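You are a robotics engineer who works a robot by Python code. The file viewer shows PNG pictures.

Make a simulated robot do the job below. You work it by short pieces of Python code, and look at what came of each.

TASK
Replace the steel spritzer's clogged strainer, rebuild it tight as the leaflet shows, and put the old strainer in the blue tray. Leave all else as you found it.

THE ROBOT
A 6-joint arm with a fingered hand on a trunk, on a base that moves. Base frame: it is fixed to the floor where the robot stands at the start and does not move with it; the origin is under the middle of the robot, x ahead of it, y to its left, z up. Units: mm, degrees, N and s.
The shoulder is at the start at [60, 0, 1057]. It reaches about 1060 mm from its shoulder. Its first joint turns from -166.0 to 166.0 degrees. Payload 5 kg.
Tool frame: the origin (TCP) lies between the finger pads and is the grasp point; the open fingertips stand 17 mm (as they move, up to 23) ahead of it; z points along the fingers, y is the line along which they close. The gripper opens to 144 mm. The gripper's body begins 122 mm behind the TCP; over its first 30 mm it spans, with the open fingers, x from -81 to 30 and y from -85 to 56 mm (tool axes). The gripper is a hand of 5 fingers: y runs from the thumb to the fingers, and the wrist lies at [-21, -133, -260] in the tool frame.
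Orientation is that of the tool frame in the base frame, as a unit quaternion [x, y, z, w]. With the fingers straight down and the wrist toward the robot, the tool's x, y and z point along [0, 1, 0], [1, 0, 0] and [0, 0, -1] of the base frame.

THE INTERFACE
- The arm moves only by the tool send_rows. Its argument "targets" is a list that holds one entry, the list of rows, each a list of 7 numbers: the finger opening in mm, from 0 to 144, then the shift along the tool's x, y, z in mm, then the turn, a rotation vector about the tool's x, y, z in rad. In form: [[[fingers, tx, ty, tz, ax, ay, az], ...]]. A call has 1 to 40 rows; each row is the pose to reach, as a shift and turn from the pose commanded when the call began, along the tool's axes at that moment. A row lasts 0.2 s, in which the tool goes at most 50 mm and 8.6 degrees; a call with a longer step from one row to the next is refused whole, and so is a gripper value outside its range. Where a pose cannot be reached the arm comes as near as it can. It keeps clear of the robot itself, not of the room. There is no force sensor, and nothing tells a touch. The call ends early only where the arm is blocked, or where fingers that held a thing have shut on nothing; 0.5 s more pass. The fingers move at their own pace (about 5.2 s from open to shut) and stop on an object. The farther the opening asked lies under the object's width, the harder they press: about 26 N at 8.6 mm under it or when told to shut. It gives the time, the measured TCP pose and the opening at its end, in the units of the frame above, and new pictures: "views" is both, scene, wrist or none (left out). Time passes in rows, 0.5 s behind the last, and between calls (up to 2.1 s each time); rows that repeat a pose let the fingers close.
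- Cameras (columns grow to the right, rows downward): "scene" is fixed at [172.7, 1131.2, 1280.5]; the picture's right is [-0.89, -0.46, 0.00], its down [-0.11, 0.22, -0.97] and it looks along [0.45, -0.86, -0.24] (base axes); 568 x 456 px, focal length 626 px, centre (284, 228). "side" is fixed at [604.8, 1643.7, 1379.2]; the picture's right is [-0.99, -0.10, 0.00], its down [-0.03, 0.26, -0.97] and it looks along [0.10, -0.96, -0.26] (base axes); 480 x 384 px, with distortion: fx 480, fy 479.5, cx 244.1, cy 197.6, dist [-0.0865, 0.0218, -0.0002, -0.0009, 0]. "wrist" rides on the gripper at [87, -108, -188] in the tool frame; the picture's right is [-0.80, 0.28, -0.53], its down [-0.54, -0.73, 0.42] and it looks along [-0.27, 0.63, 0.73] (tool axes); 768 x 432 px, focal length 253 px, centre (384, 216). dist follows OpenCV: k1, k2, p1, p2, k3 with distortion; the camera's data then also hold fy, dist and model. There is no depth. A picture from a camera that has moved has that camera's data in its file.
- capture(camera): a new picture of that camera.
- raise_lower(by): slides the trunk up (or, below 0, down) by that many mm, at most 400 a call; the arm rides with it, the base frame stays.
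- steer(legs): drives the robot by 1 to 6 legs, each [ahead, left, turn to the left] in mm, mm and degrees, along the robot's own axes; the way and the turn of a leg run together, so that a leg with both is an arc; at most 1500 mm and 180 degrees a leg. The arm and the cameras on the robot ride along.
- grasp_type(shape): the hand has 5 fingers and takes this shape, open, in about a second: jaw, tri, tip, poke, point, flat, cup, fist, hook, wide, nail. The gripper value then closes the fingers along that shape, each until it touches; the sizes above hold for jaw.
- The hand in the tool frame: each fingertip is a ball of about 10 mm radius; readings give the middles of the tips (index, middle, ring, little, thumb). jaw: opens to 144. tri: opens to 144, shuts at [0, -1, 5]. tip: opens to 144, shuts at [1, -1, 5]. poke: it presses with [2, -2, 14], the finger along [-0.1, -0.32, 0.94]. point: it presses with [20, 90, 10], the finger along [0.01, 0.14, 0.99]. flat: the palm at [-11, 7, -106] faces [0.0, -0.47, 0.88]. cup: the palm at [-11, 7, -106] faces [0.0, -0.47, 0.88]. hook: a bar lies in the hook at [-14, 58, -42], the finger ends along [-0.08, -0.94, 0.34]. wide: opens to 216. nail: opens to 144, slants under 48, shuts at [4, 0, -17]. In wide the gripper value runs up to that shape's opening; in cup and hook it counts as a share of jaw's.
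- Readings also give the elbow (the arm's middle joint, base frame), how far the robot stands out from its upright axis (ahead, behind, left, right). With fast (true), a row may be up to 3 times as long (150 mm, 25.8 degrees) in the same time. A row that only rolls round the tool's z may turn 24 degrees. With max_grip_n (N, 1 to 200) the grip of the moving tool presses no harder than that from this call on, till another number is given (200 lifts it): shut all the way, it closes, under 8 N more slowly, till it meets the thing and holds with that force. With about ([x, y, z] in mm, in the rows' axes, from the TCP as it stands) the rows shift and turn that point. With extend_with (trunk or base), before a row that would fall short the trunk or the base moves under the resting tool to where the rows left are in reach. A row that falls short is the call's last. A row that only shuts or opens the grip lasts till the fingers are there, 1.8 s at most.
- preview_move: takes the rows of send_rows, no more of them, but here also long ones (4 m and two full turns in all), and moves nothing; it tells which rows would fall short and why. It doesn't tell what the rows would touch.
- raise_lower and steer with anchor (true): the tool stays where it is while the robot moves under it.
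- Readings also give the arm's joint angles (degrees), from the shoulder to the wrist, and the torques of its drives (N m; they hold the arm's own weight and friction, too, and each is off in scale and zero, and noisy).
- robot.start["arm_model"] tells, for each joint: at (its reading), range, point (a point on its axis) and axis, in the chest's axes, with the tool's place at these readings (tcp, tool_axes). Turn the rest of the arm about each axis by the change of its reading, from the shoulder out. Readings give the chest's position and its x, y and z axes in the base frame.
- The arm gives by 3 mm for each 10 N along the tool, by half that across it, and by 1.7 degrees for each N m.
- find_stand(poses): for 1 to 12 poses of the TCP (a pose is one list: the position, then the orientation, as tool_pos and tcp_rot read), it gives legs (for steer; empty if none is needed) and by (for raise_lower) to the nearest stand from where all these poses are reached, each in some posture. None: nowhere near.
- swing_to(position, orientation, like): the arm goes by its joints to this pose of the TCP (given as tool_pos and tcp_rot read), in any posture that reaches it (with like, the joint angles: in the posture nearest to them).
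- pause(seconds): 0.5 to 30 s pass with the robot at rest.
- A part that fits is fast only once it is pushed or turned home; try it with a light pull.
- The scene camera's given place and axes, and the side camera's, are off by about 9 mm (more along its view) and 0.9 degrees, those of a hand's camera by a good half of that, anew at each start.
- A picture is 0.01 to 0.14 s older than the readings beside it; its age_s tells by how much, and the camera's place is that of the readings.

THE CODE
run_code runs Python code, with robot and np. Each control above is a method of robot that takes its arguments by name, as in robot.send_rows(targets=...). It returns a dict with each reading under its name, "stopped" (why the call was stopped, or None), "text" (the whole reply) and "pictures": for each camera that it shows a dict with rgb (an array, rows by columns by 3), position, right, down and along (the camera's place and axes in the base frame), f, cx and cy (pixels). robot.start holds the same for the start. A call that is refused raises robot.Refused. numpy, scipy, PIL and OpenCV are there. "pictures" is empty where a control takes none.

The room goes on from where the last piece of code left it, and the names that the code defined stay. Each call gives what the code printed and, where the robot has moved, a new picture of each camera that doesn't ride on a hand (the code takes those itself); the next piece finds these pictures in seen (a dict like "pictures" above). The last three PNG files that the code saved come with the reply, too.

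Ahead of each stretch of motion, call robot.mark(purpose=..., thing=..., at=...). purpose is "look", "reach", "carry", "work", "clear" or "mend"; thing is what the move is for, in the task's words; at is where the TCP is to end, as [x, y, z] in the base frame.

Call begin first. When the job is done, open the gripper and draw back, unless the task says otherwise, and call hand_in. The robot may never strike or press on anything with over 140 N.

Request:
begin()

```text
The code runs in /workdir/runs/start0.
clock: 0.0
tool_pos: [373.2, -230.7, 1042.2]
tcp_rot: [0.707, 0.708, -0.001, 0.0]
gripper_width: 143.7
shape: jaw
fingertips: [[9.3, 81.3, 4.0], [-16.0, 82.4, 5.9], [-39.6, 83.3, -0.3], [-61.0, 80.3, -25.7], [-0.7, -83.2, 3.0]]
joint angles: [54.4, -21.2, 0.0, 130.4, 20.5, 62.6, -89.5]
joint torques: [0.67, -9.39, -0.35, -16.58, 2.06, 0.1, 0.23]
elbow: [5.8, 74.6, 1401.3]
trunk travel left (down, up): [-466.0, 124.0]
robot x, y, heading: [3.4, 1.0, 0.0]
stands out: [481.0, 319.0, 319.0, 319.0]
chest position: [-0.0, 0.7, 1057.4]
chest axes: [[1.0, 0.0, 0.0], [0.0, 1.0, 0.0], [0.0, 0.0, 1.0]]
at 0 s; pictures: scene, side
```

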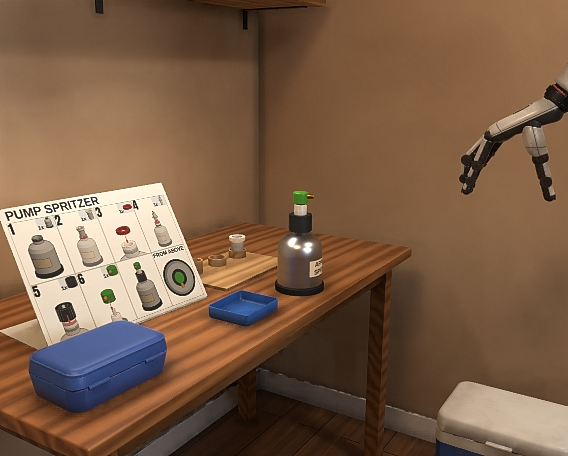

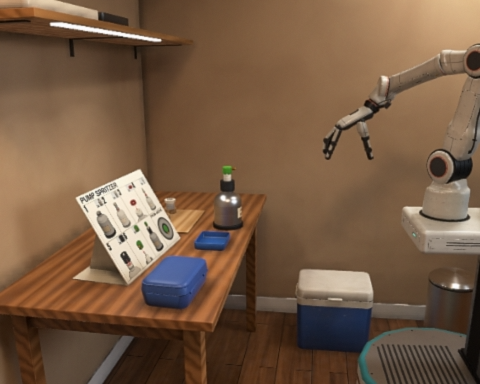

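```python
from PIL import Image
import cv2, json
print(robot.start.keys())
print(robot.start['arm_model'])
P={}
for c in ['scene','side','wrist']:
    r=robot.capture(camera=c); P[c]=r['pictures'][c]
    print(c,{k:v for k,v in P[c].items() if k!='rgb'})
def crop(p,box,s,name):
    im=Image.fromarray(p['rgb'] if isinstance(p,dict) else p).crop(box)
    im=im.resize((int(im.width*s),int(im.height*s)),Image.BICUBIC); im.save(name)
crop(P['scene'],(0,170,220,350),5,'a.png')
crop(P['scene'],(180,180,350,340),6,'b.png')
crop(P['wrist'],(0,0,768,432),1.5,'c.png')
```

```text
dict_keys(['stopped', 'text', 'clock', 'tool_pos', 'tcp_rot', 'gripper_width', 'shape', 'fingertips', 'joint angles', 'joint torques', 'elbow', 'trunk travel left (down, up)', 'robot x, y, heading', 'stands out', 'chest position', 'chest axes', 'pictures', 'arm_model'])
{'at': [54.38, -21.15, 0.0, 130.43, 20.54, 62.65, -89.53], 'range': [[-164.0, 164.0], [-84.0, 118.0], [0.0, 0.0], [2.0, 147.0], [-164.0, 164.0], [-164.0, 164.0], [-172.0, 172.0]], 'point': [[60.0, 0.0, -171.4], [59.9, 0.0, 0.2], [37.6, 31.1, 99.2], [6.8, 74.1, 344.3], [86.6, -37.1, 337.9], [239.9, -251.2, 245.8], [282.1, -251.2, 189.8]], 'axis': [[0.0, 0.0, -1.0], [0.8129, 0.5825, 0.0], [0.0, 0.0, 0.0], [0.8129, 0.5825, 0.0], [0.5498, -0.7673, -0.3302], [0.9925, 0.007, 0.1217], [0.6018, -0.0001, -0.7986]], 'slides': [False, False, False, False, False, False, False], 'tcp': [373.3, -229.9, -14.4], 'tool_axes': [[0.0002, 1.0, 0.0], [1.0, -0.0002, 0.0], [0.0, 0.0, -1.0]]}
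scene {'position': array([ 172.7, 1131.2, 1280.5]), 'right': array([-0.8862, -0.4633,  0.    ]), 'down': array([-0.113 ,  0.2162, -0.9698]), 'along': array([ 0.4493, -0.8594, -0.2439]), 'f': 626.4, 'cx': 284.0, 'cy': 228.0, 'age_s': 0.028}
side {'position': array([ 604.8, 1643.7, 1379.2]), 'right': array([-0.995 , -0.1002,  0.    ]), 'down': array([-0.0261,  0.2592, -0.9655]), 'along': array([ 0.0968, -0.9606, -0.2605]), 'f': 480.0, 'cx': 244.1, 'cy': 197.6, 'fy': 479.5, 'dist': array([-0.0865,  0.0218, -0.0002, -0.0009,  0.    ]), 'model': 'radial', 'age_s': 0.048}
wrist {'position': array([ 264.2, -141.6, 1230.6]), 'right': array([ 0.2843, -0.7959,  0.5345]), 'down': array([-0.7254, -0.5431, -0.423 ]), 'along': array([ 0.6269, -0.2674, -0.7317]), 'f': 253.3, 'cx': 384.0, 'cy': 216.0, 'age_s': 0.053}
at 0 s; pictures: a.png, b.png, c.png
```

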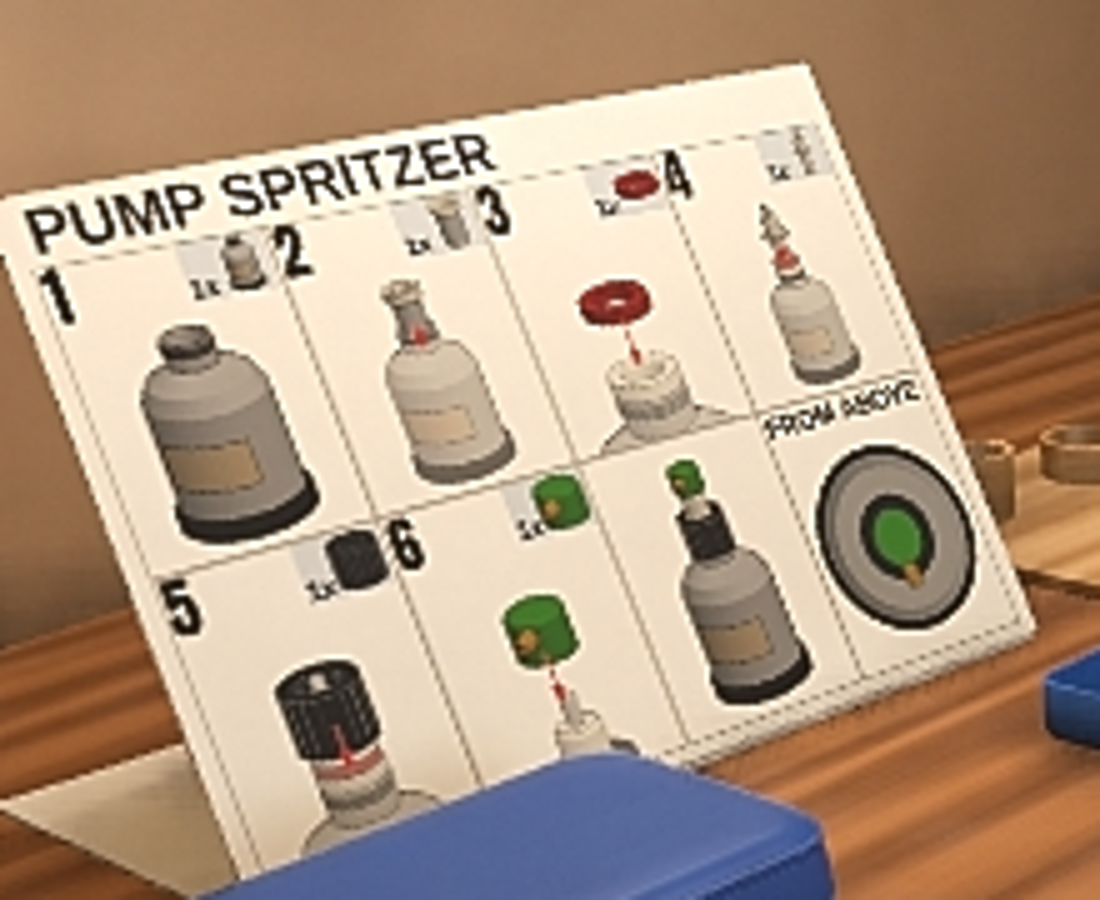

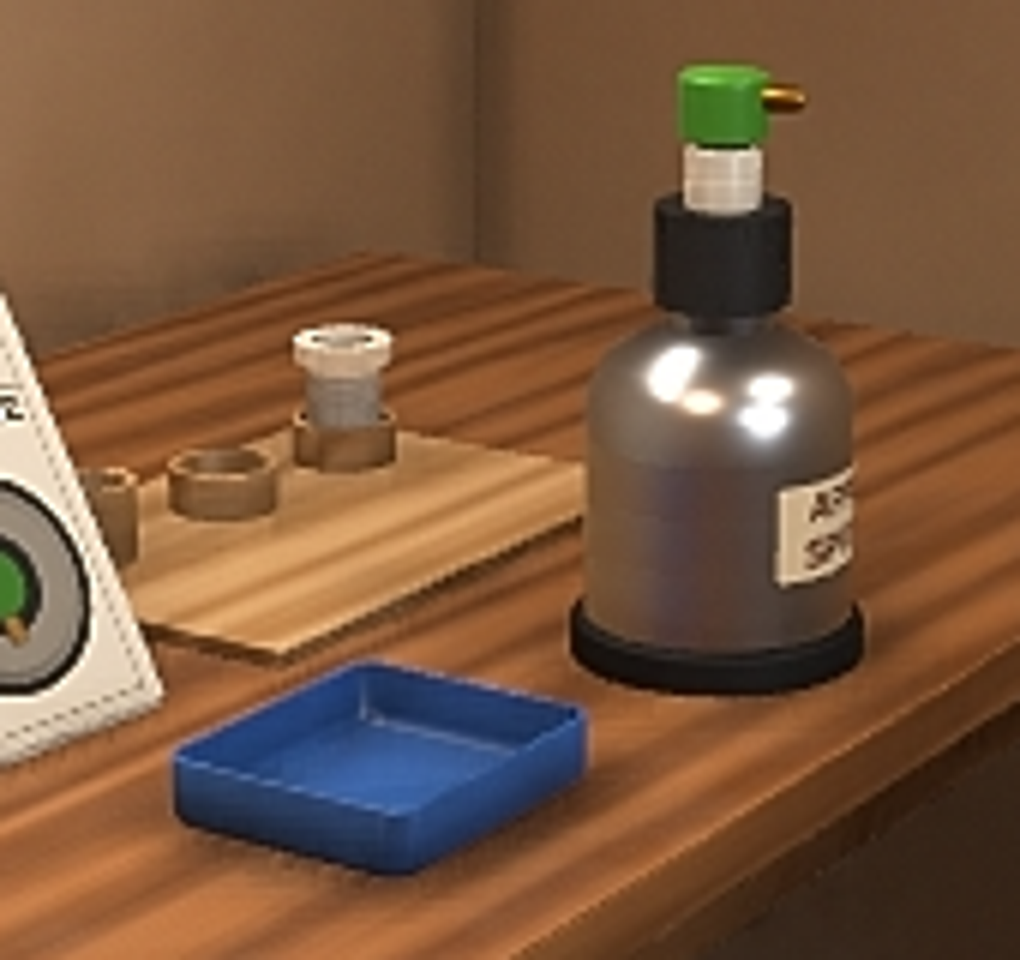

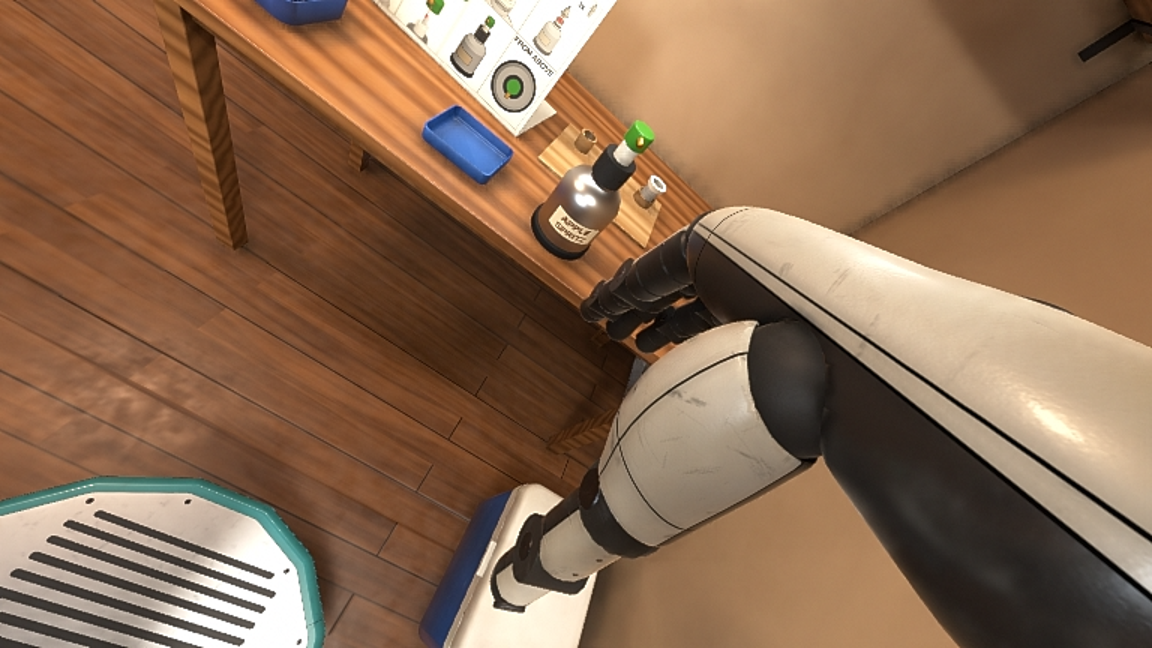

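```python
crop(P['wrist'],(240,0,460,190),5,'a.png')
crop(P['side'],(70,155,270,315),6,'b.png')
src=np.float32([[-2,209],[161.5,182.5],[207,297],[53,357]])
dst=np.float32([[0,0],[1400,0],[1400,1000],[0,1000]])
H=cv2.getPerspectiveTransform(src,dst)
Image.fromarray(cv2.warpPerspective(P['scene']['rgb'],H,(1400,1000),flags=cv2.INTER_LANCZOS4)).save('c.png')
```

```text
at 0 s; pictures: a.png, b.png, c.png
```

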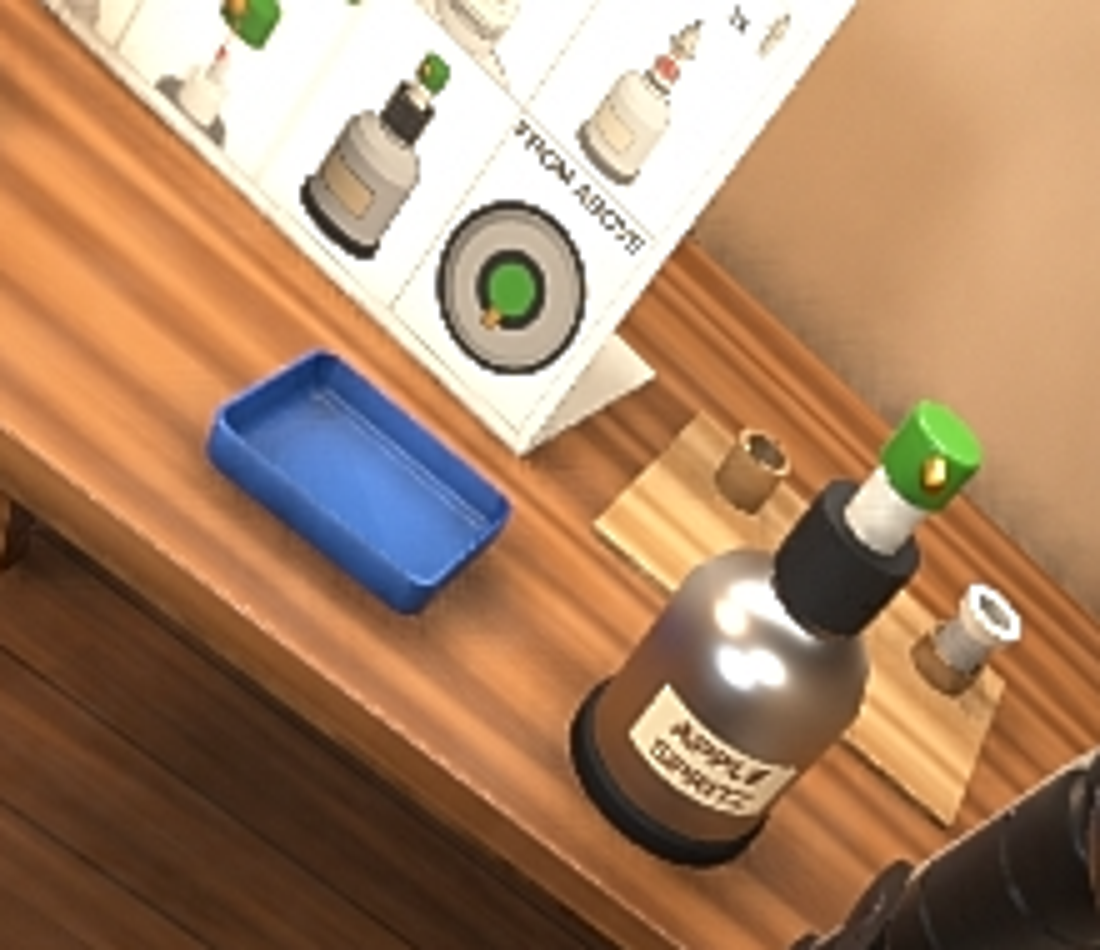

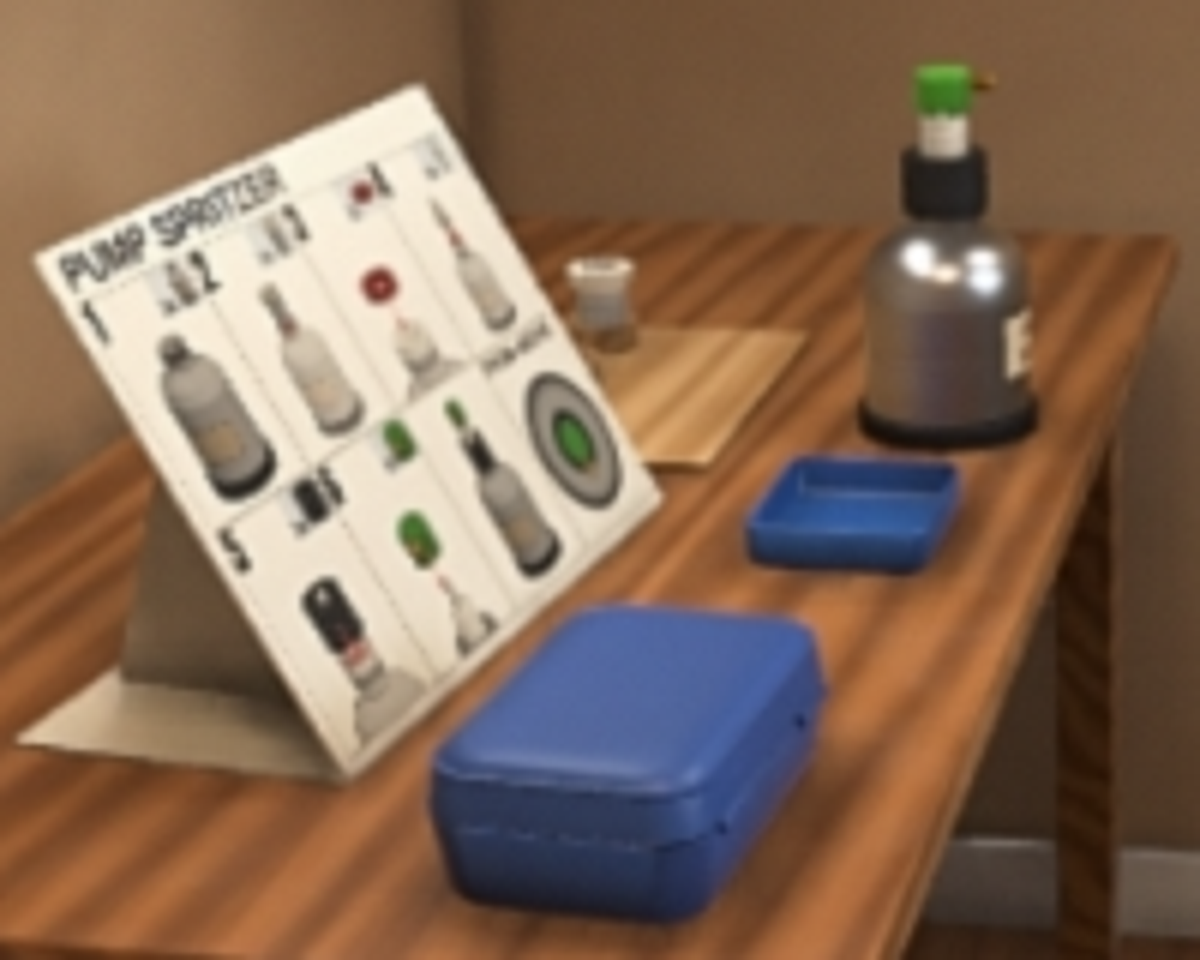

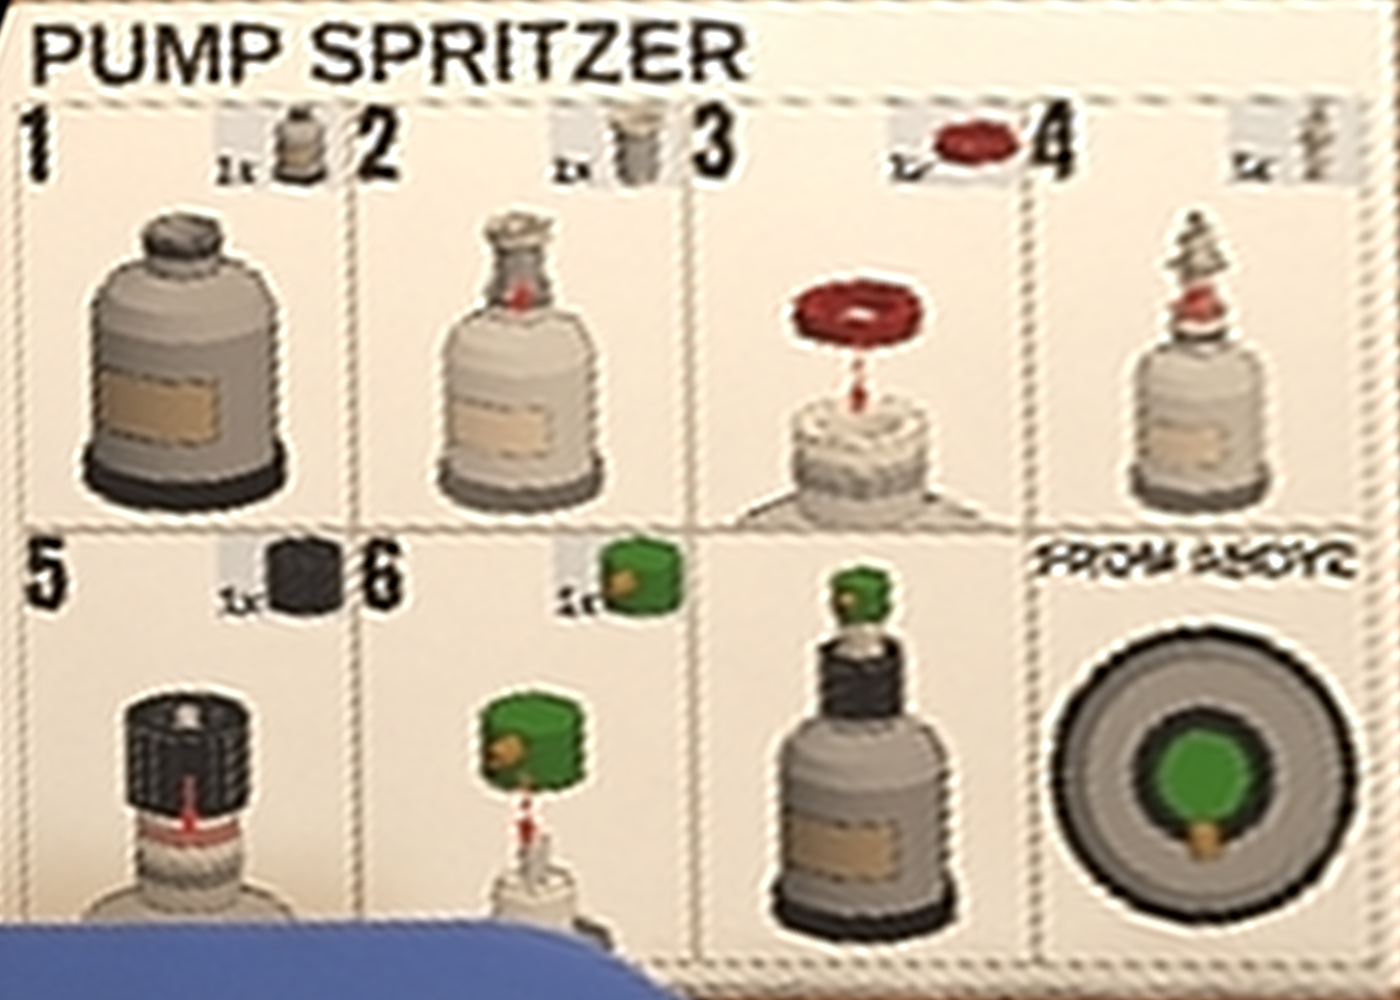

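```python
from scipy.spatial.transform import Rotation as Rot
from scipy.optimize import least_squares
np.set_printoptions(precision=2,suppress=True)
def camR(p): return np.array([p['right'],p['down'],p['along']]).T
def ray(p,uv):
    K=np.array([[p['f'],0,p['cx']],[0,p.get('fy',p['f']),p['cy']],[0,0,1]])
    n=cv2.undistortPoints(np.array([[uv]],float),K,np.array(p.get('dist',np.zeros(5)),float))[0,0]
    d=camR(p)@np.array([n[0],n[1],1]); return np.array(p['position'],float),d/np.linalg.norm(d)
def proj(p,X):
    X=np.atleast_2d(X).astype(float); c=(X-p['position'])@camR(p)
    x=c[:,0]/c[:,2]; y=c[:,1]/c[:,2]
    if 'dist' in p:
        k1,k2,p1,p2,k3=p['dist']; r2=x*x+y*y; k=1+k1*r2+k2*r2*r2
        x,y=x*k+2*p1*x*y+p2*(r2+2*x*x), y*k+p1*(r2+2*y*y)+2*p2*x*y
    o=np.stack([p['f']*x+p['cx'],p.get('fy',p['f'])*y+p['cy']],1)
    return o[0] if len(o)==1 else o
def tri(obs):
    A=np.zeros((3,3));b=np.zeros(3)
    for p,uv in obs:
        o,d=ray(p,uv); M=np.eye(3)-np.outer(d,d);A+=M;b+=M@o
    X=np.linalg.solve(A,b); return X,[proj(p,X)-uv for p,uv in obs]
def onz(p,uv,z):
    o,d=ray(p,uv); return o+d*(z-o[2])/d[2]
S,D,W=P['scene'],P['side'],P['wrist']
pts={'head':[(300.7,192),(227.2,166.3),(430,87)],'str':[(237,236),(170.2,199.2),(438.6,122)],'board':[(226.3,288.7),(187.7,232),(359.2,104.8)],'leaf':[(206.9,295.4),(180.2,237.5),(344.2,90.8)]}
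for k,v in pts.items(): print(k,tri(list(zip([S,D,W],v))))
st=robot.start
R0=Rot.from_quat(st['tcp_rot']).as_matrix(); ft=np.array(st['fingertips'])@R0.T+st['tool_pos']
from PIL import ImageDraw
def show(p,box,s,name,X=None,uv=None,lines=None,grid=0):
    im=Image.fromarray(p['rgb']).crop(box); im=im.resize((int(im.width*s),int(im.height*s)),Image.BICUBIC); d=ImageDraw.Draw(im)
    pp=[]
    if X is not None: pp+=list(np.atleast_2d(proj(p,X)))
    if uv is not None: pp+=list(uv)
    for u,v in pp:
        x,y=(u-box[0])*s,(v-box[1])*s; d.line([x-5,y,x+5,y],fill=(0,255,255));d.line([x,y-5,x,y+5],fill=(0,255,255))
    for L in lines or []:
        q=(proj(p,L)-box[:2])*s; d.line([tuple(a) for a in q],fill=(0,255,255))
    im.save(name); return im
show(S,(440,100,568,220),8,'a.png',ft); show(D,(310,100,400,170),10,'b.png',ft); show(W,(300,140,520,430),4,'c.png',ft)
```

```text
head (array([ 848.7 , -221.53,  996.44]), [array([-5.42, -2.09]), array([2.92, 1.2 ]), array([1.4 , 1.46])])
str (array([1123.34, -359.86,  817.04]), [array([-5.15, -1.24]), array([2.69, 0.63]), array([0.85, 1.15])])
board (array([ 993.74, -106.47,  755.69]), [array([-4.19, -1.05]), array([2.47, 0.78]), array([1.11, 0.58])])
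leaf (array([1009.46,  -45.86,  753.55]), [array([-3.97, -0.46]), array([2.64, 0.89]), array([ 1.58, -0.  ])])
at 0 s; pictures: a.png, b.png, c.png
```

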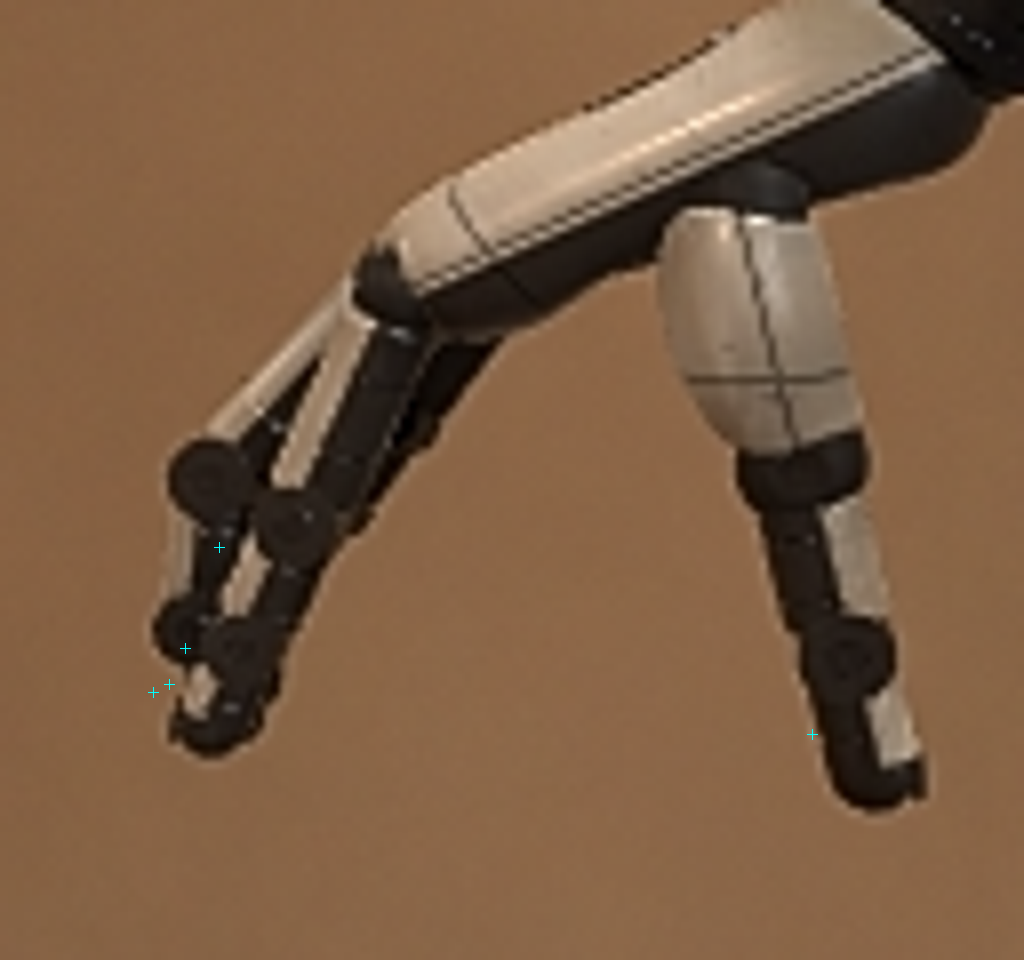

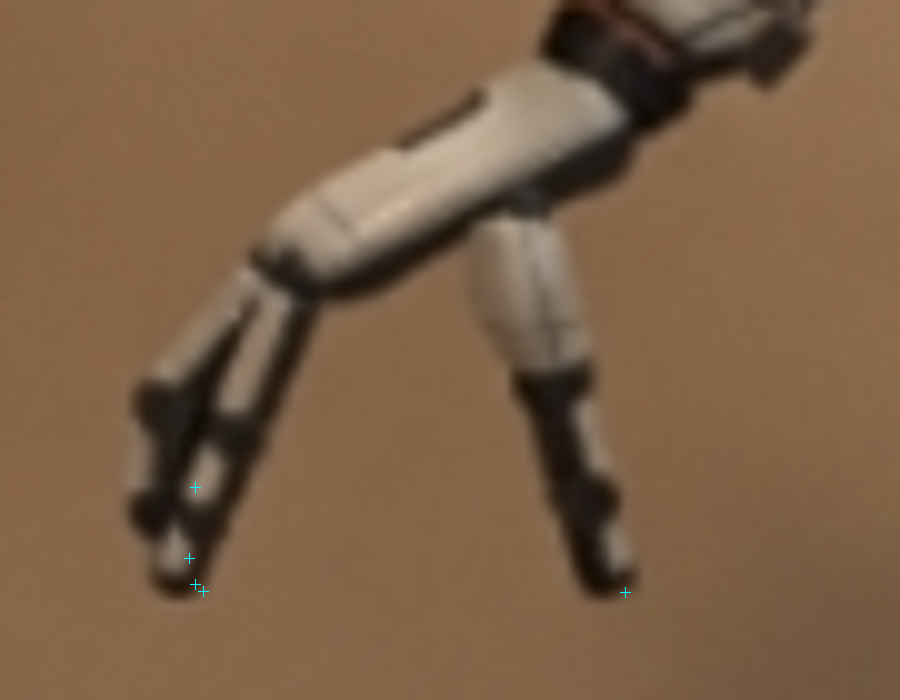

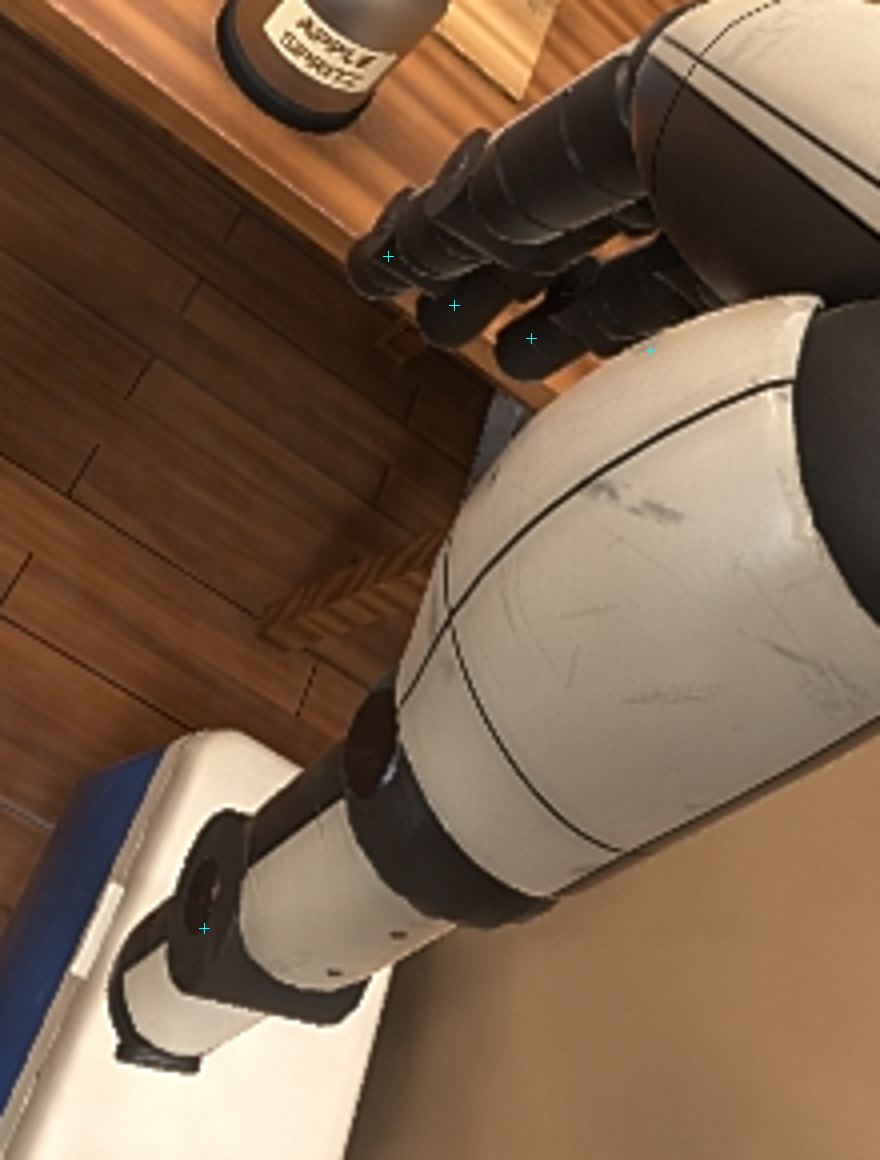

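```python
AM=st['arm_model']; q_at=np.array(AM['at']); rng=np.array(AM['range'])
def fk(q,chest=np.array([0,0,1057.]),hd=0,pts=False):
    T=np.eye(4); out=[]
    for i in range(7):
        a=np.array(AM['axis'][i]); p=np.array(AM['point'][i])
        out.append((T@np.r_[p,1])[:3])
        if i==2: continue
        Ri=Rot.from_rotvec(a/np.linalg.norm(a)*np.radians(q[i]-q_at[i])).as_matrix()
        Ti=np.eye(4);Ti[:3,:3]=Ri;Ti[:3,3]=p-Ri@p; T=T@Ti
    Rc=Rot.from_euler('z',hd,degrees=True).as_matrix()
    pos=Rc@(T@np.r_[AM['tcp'],1])[:3]+chest; R=Rc@T[:3,:3]@np.array(AM['tool_axes']).T
    if pts: return pos,R,np.array(out)@Rc.T+chest
    return pos,R
RD=np.array([[0,1,0],[1,0,0],[0,0,-1.]]).T
def Ry(yaw): return Rot.from_euler('z',yaw,degrees=True).as_matrix()@RD
idx=[0,1,3,4,5,6]
def ik(pos,R,q0,chest,hd=0):
    def f(x):
        q=np.zeros(7);q[idx]=x;p,r=fk(q,chest,hd)
        return np.r_[p-pos,300*Rot.from_matrix(r@R.T).as_rotvec()]
    s=least_squares(f,np.clip(np.array(q0)[idx],rng[idx,0]+.01,rng[idx,1]-.01),bounds=(rng[idx,0],rng[idx,1]))
    q=np.zeros(7);q[idx]=s.x;return q,np.linalg.norm(s.fun)
for ch in [(200,0,1057),(300,0,1057)]:
    print(ch)
    for sg in (1,-1):
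        q=q_at.copy()
        for y in range(0,200,10):
            q,e=ik(np.array([850,-220,920]),Ry(sg*y),q,np.array(ch))
            if y%30==0: print(sg*y,q,round(e,1))
    for pos in [(1123,-360,810),(1100,-150,830),(1020,-300,770),(880,0,800)]:
        print(pos,ik(np.array(pos),Ry(0),q_at,np.array(ch)))
print('table corners',onz(S,(411,249),750),onz(D,(266,194.5),750),onz(D,(215,321),750),onz(S,(80,452),750))
```

```text
(200, 0, 1057)
0 [ 27.85  19.47   0.   104.63  29.67  31.67 -65.48] 0.0
30 [  32.17   27.64    0.     92.52   28.5    58.3  -104.09] 0.0
60 [  32.58   38.65    0.     75.03   13.81   86.49 -131.9 ] 0.0
90 [  30.03   51.07    0.     54.01   -7.36  116.38 -161.86] 0.0
120 [  22.52   47.89    0.     58.63  -18.51  114.42 -172.  ] 79.6
150 [  12.22   39.07    0.     75.83  -28.56   97.32 -172.  ] 173.6
180 [   3.34   31.53    0.     97.07  -45.33   76.74 -172.  ] 235.3
0 [ 27.85  19.47   0.   104.63  29.67  31.67 -65.48] 0.0
-30 [ 20.32  16.38   0.   108.97 -23.71  21.89  19.5 ] 0.0
-60 [ 12.85  19.66   0.   104.37 -57.08  44.38  67.89] 0.0
-90 [  8.66  27.95   0.    92.06 -62.71  72.32  82.87] 0.0
-120 [  8.37  39.02   0.    74.43 -65.27 100.44  89.86] 0.0
-150 [ 10.99  51.48   0.    53.31 -71.21 130.36  92.03] 0.0
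-180 [ 15.34  61.94   0.    34.7  -84.84 164.    88.19] 5.9
(1123, -360, 810) (array([ 27.37,  83.5 ,   0.  ,  11.77,   6.  ,  55.51, -50.28]), np.float64(41.22888623318233))
(1100, -150, 830) (array([ 13.63,  61.  ,   0.  ,  49.12,   4.14,  40.08, -33.32]), np.float64(3.0070567971318013e-13))
(1020, -300, 770) (array([ 27.15,  60.56,   0.  ,  58.76,  23.13,  35.84, -59.95]), np.float64(2.1151800824710503e-13))
(880, 0, 800) (array([  2.5 ,  27.38,   0.  , 113.41,  33.25,   3.11, -36.78]), np.float64(3.867891557317522e-13))
(300, 0, 1057)
0 [ 34.08   7.34   0.   120.86  38.36  32.07 -79.64] 0.0
30 [  38.39   15.93    0.    109.58   31.44   58.28 -113.87] 0.0
60 [  38.08   25.89    0.     95.18   15.39   83.13 -139.55] 0.0
90 [  34.65   35.1     0.     80.81   -3.96  106.18 -165.88] 0.0
120 [  24.83   34.5     0.     81.02  -17.45  105.99 -172.  ] 78.1
150 [  13.34   28.75    0.     93.36  -29.29   92.81 -172.  ] 162.5
180 [   3.99   23.24    0.    111.19  -45.94   75.23 -172.  ] 217.2
0 [ 34.08   7.34   0.   120.86  38.36  32.07 -79.64] 0.0
-30 [ 25.27   3.24   0.   125.81 -15.75  16.55  10.85] 0.0
-60 [ 15.88   5.94   0.   122.59 -59.64  38.69  72.34] 0.0
-90 [ 10.47  13.86   0.   112.42 -63.47  65.53  88.94] 0.0
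-120 [  9.89  23.73   0.    98.43 -62.29  90.02  98.23] 0.0
-150 [ 12.78  33.25   0.    83.78 -60.69 111.99 106.2 ] 0.0
-180 [ 17.68  40.63   0.    71.77 -57.43 129.4  116.63] 0.0
(1123, -360, 810) (array([ 31.2 ,  64.82,   0.  ,  44.97,  15.91,  47.7 , -60.46]), np.float64(5.805790470284268e-13))
(1100, -150, 830) (array([ 15.77,  42.94,   0.  ,  81.44,  19.85,  25.14, -43.66]), np.float64(4.5962373619866814e-12))
(1020, -300, 770) (array([ 31.39,  46.48,   0.  ,  84.96,  43.43,  27.76, -80.95]), np.float64(5.414763894521082e-13))
(880, 0, 800) (array([   3.17,   16.04,    0.  ,  131.73,  156.53,    5.89, -162.09]), np.float64(3.9407651021583e-13))
table corners [ 682.91 -684.56  750.  ] [ 732.39 -748.93  750.  ] [790.5  549.96 750.  ] [799.12 564.32 750.  ]
at 0 s; pictures: none, as the robot has not moved
```

```python
print('leaf TR',tri([(S,(161.5,182.5)),(D,(70+420/6,155+85/6))]))
print('cooler',onz(D,(298,345),0),onz(D,(365,352),0))
for ch in [(330,0,1057),(330,-100,1057),(330,-200,1057),(330,-100,950),(330,-200,950)]:
    print(ch)
    for sg in (1,-1):
        q=q_at.copy(); mx=0; m6=999
        q,e=ik(np.array([850,-220,920]),Ry(0),q,np.array(ch))
        for y in range(5,220,5):
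            q2,e=ik(np.array([850,-220,920]),Ry(sg*y),q,np.array(ch))
            if e>0.5: break
            mx=max(mx,np.abs(q2-q).max()/5); q=q2; m6=min(m6,q[5])
        print('  lim',sg*(y-5),'rate',round(mx,1),'min q6',round(m6,1))
    for pos in [(1123,-360,810),(1100,-150,830),(1020,-300,770),(1020,-200,770),(880,0,800)]:
        print('  ',pos,[ik(np.array(pos),Ry(y),q_at,np.array(ch))[0][[3,5]] for y in (-30,0,30,60)])
```

```text
leaf TR (array([1192.62, -137.22, 1000.16]), [array([-0.01, -0.07]), array([-0.04,  0.03])])
cooler [ 545.21 -551.32    0.  ] [ 206.73 -514.48    0.  ]
(330, 0, 1057)
  lim 95 rate 1.4 min q6 37.5
  lim -210 rate 4.5 min q6 15.6
   (1123, -360, 810) [array([66.58, 27.19]), array([56.45, 43.06]), array([11.77, 84.95]), array([11.77, 99.84])]
   (1100, -150, 830) [array([ 90.79, -23.35]), array([88.68, 22.36]), array([76.31, 48.79]), array([53.54, 80.65])]
   (1020, -300, 770) [array([97.58,  7.14]), array([91.13, 26.82]), array([75.82, 55.38]), array([51.9 , 86.71])]
   (1020, -200, 770) [array([105.45,  -9.77]), array([101.81, -17.93]), array([89.7 , 45.19]), array([71.23, 73.3 ])]
   (880, 0, 800) [array([135.22, -24.9 ]), array([136.9 ,   7.84]), array([130.46,  28.05]), array([118.69,  50.69])]
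(330, -100, 1057)
  lim 105 rate 2.1 min q6 28.1
  lim -210 rate 4.6 min q6 15.4
   (1123, -360, 810) [array([ 78.82, -22.36]), array([72.74, 31.77]), array([53.96, 61.44]), array([ 11.77, 101.72])]
   (1100, -150, 830) [array([ 92.84, -28.48]), array([93.51, 16.62]), array([84.09, 40.  ]), array([65.5 , 69.96])]
   (1020, -300, 770) [array([105.45,  -9.77]), array([101.81, -17.93]), array([89.7 , 45.19]), array([71.23, 73.3 ])]
   (1020, -200, 770) [array([109.44, -16.8 ]), array([108.49,   9.68]), array([98.97, 36.26]), array([83.11, 63.11])]
   (880, 0, 800) [array([130.73, -34.01]), array([135.54, -10.63]), array([132.04,  18.93]), array([121.82,  42.26])]
(330, -200, 1057)
  lim 115 rate 3.8 min q6 18.8
  lim -210 rate 4.6 min q6 15.2
   (1123, -360, 810) [array([ 85.04, -23.57]), array([82.65, 23.21]), array([69.1 , 50.07]), array([41.61, 84.42])]
   (1100, -150, 830) [array([ 90.93, -35.63]), array([94.35, 15.42]), array([87.55, 32.57]), array([71.39, 61.59])]
   (1020, -300, 770) [array([109.44, -16.8 ]), array([108.49,   9.68]), array([98.97, 36.26]), array([83.11, 63.11])]
   (1020, -200, 770) [array([109.51, -24.56]), array([111.31,   1.76]), array([104.25,  28.01]), array([90.24, 54.48])]
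   (880, 0, 800) [array([122.2 , -42.76]), array([129.68, -18.12]), array([129.14,   9.92]), array([120.83,  34.2 ])]
(330, -100, 950)
  lim 100 rate 2.0 min q6 43.6
  lim -210 rate 2.5 min q6 35.2
   (1123, -360, 810) [array([75.26, 34.88]), array([69.51, 42.61]), array([49.64, 71.42]), array([ 11.77, 109.25])]
   (1100, -150, 830) [array([89.19, 39.29]), array([89.84, 30.09]), array([80.26, 50.13]), array([60.87, 80.21])]
   (1020, -300, 770) [array([104.34, -19.58]), array([100.69,  26.37]), array([88.56, 53.33]), array([69.93, 82.42])]
   (1020, -200, 770) [array([108.33, -24.15]), array([107.39,  18.75]), array([97.86, 44.04]), array([81.94, 71.99])]
   (880, 0, 800) [array([128.09,  42.36]), array([132.76,  16.12]), array([129.34,  25.37]), array([119.33,  51.53])]
(330, -200, 950)
  lim 115 rate 2.5 min q6 37.5
  lim -210 rate 2.5 min q6 35.6
   (1123, -360, 810) [array([82.13, 34.87]), array([79.68, 34.81]), array([65.74, 59.66]), array([35.44, 95.63])]
   (1100, -150, 830) [array([87.25, 45.79]), array([90.69, 29.23]), array([83.79, 43.17]), array([67.11, 71.58])]
   (1020, -300, 770) [array([108.33, -24.15]), array([107.39,  18.75]), array([97.86, 44.04]), array([81.94, 71.99])]
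   (1020, -200, 770) [array([108.4 , -31.53]), array([110.2 ,  14.36]), array([103.14,  35.45]), array([89.11, 63.03])]
   (880, 0, 800) [array([119.73,  52.1 ]), array([127.06,  24.86]), array([126.53,  17.36]), array([118.36,  42.57])]
at 0 s; pictures: none, as the robot has not moved
```

```python
LOG=[]
def snap(tag,r=None):
    d={'tag':tag}
    for c in ['scene','side','wrist']:
        rr=robot.capture(camera=c); d[c]=rr['pictures'][c]
    d['r']=r if r is not None else rr
    d['rc']=rr
    LOG.append(d); return d
def brief(r):
    for k in ['stopped','clock','tool_pos','tcp_rot','gripper_width','fingertips','joint angles','joint torques','robot x, y, heading','chest position']:
        if k in r: print(k,r[k])
d=snap('start',st); print(d['rc'].keys())
robot.mark(purpose='reach',thing='steel spritzer',at=[693,-360,1042])
r=robot.steer(legs=[[320,-130,0]]); print(r['text'])
d=snap('stand',r)
crop(d['wrist'],(0,0,768,432),2,'a.png')
print({k:v for k,v in d['wrist'].items() if k!='rgb'})
```

```text
dict_keys(['stopped', 'text', 'taken', 'pictures'])
clock: 2.4
tool_pos: [693.4, -362.2, 1043.5]
tcp_rot: [0.706, 0.708, -0.001, 0.0]
gripper_width: 144.0
shape: jaw
fingertips: [[9.3, 81.3, 4.0], [-16.0, 82.4, 5.9], [-39.6, 83.3, -0.3], [-61.0, 80.3, -25.7], [-0.7, -83.2, 3.0]]
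joint angles: [54.4, -21.1, 0.0, 130.4, 20.5, 62.7, -89.5]
joint torques: [1.63, -9.6, -0.34, -16.05, 2.14, 0.05, 0.15]
elbow: [324.6, -59.3, 1401.7]
trunk travel left (down, up): [-466.0, 124.0]
robot x, y, heading: [324.2, -133.8, 0.3]
stands out: [481.0, 319.0, 319.0, 319.0]
chest position: [319.8, -131.4, 1058.0]
chest axes: [[1.0, 0.0015, 0.0003], [-0.0015, 1.0, -0.0002], [-0.0003, 0.0002, 1.0]]
{'position': array([ 583.9, -273.9, 1230.7]), 'right': array([ 0.28, -0.8 ,  0.53]), 'down': array([-0.73, -0.54, -0.42]), 'along': array([ 0.63, -0.27, -0.73]), 'f': 253.3, 'cx': 384.0, 'cy': 216.0, 'age_s': 0.039}
at 2 s; pictures: scene, side, a.png
```

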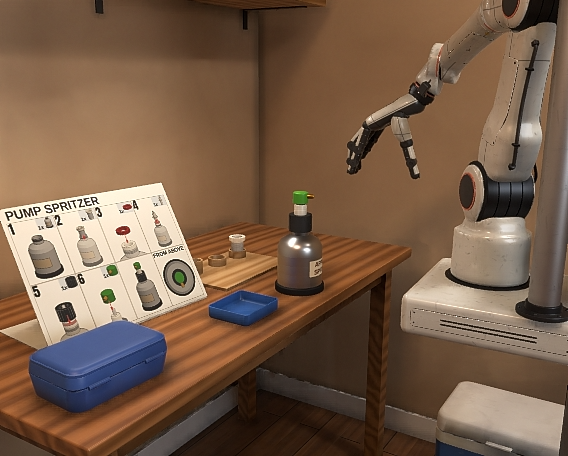

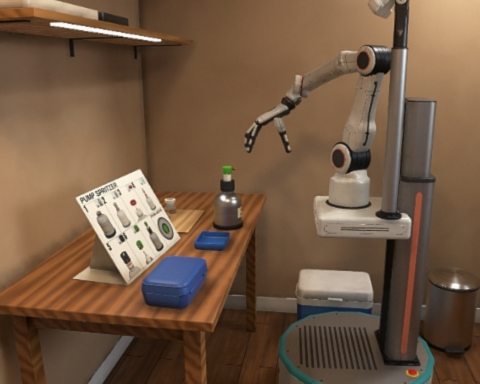

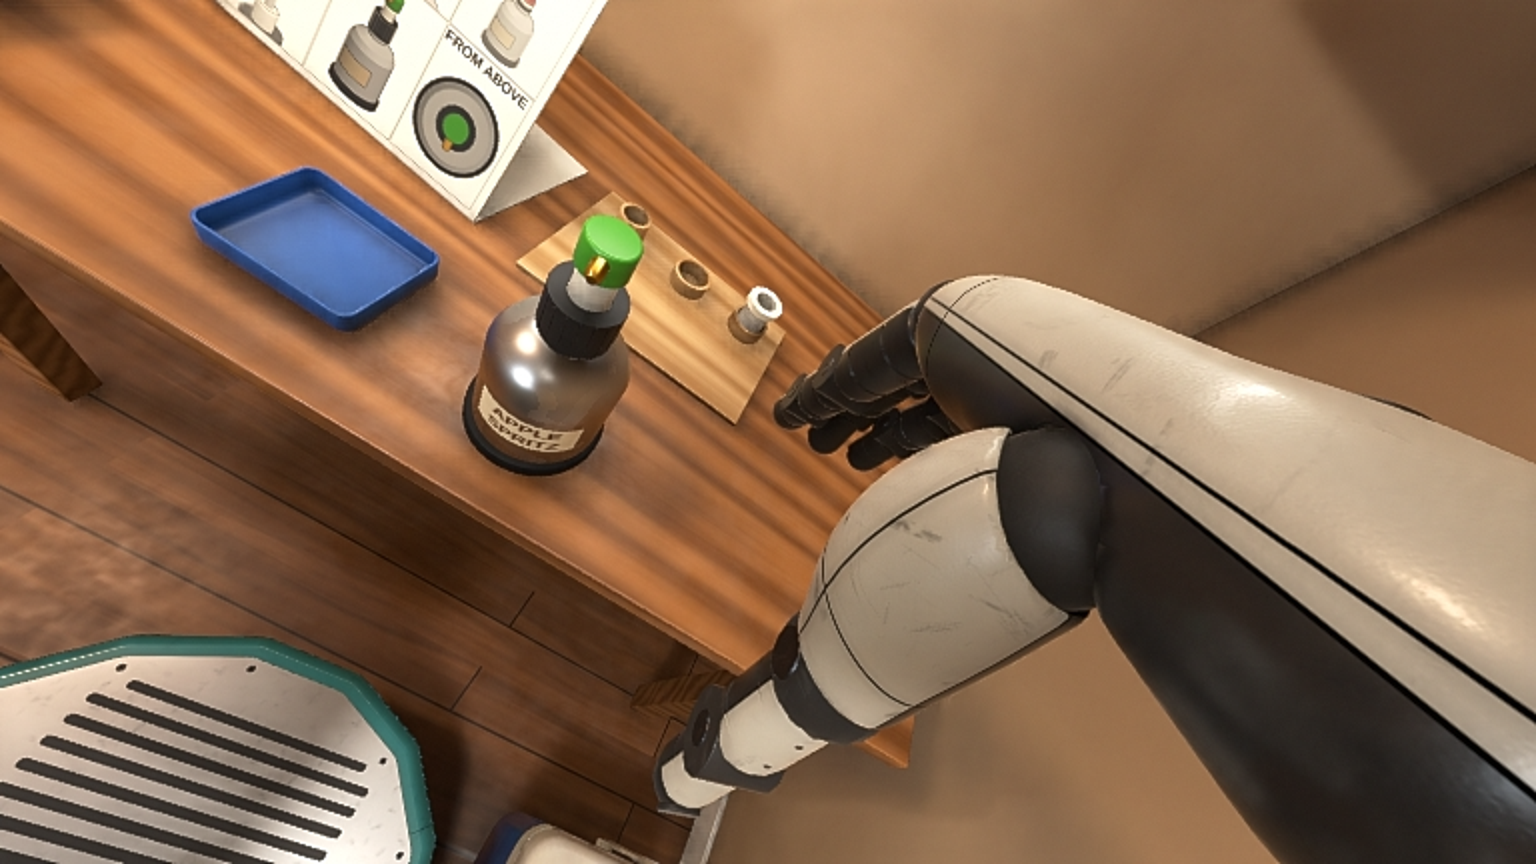

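```python
W1=LOG[1]['wrist']
show(W1,(220,85,400,245),7,'a.png'); show(W1,(90,20,300,170),6,'b.png'); show(LOG[1]['scene'],(335,110,435,190),10,'c.png')
```

```text
at 2 s; pictures: a.png, b.png, c.png
```

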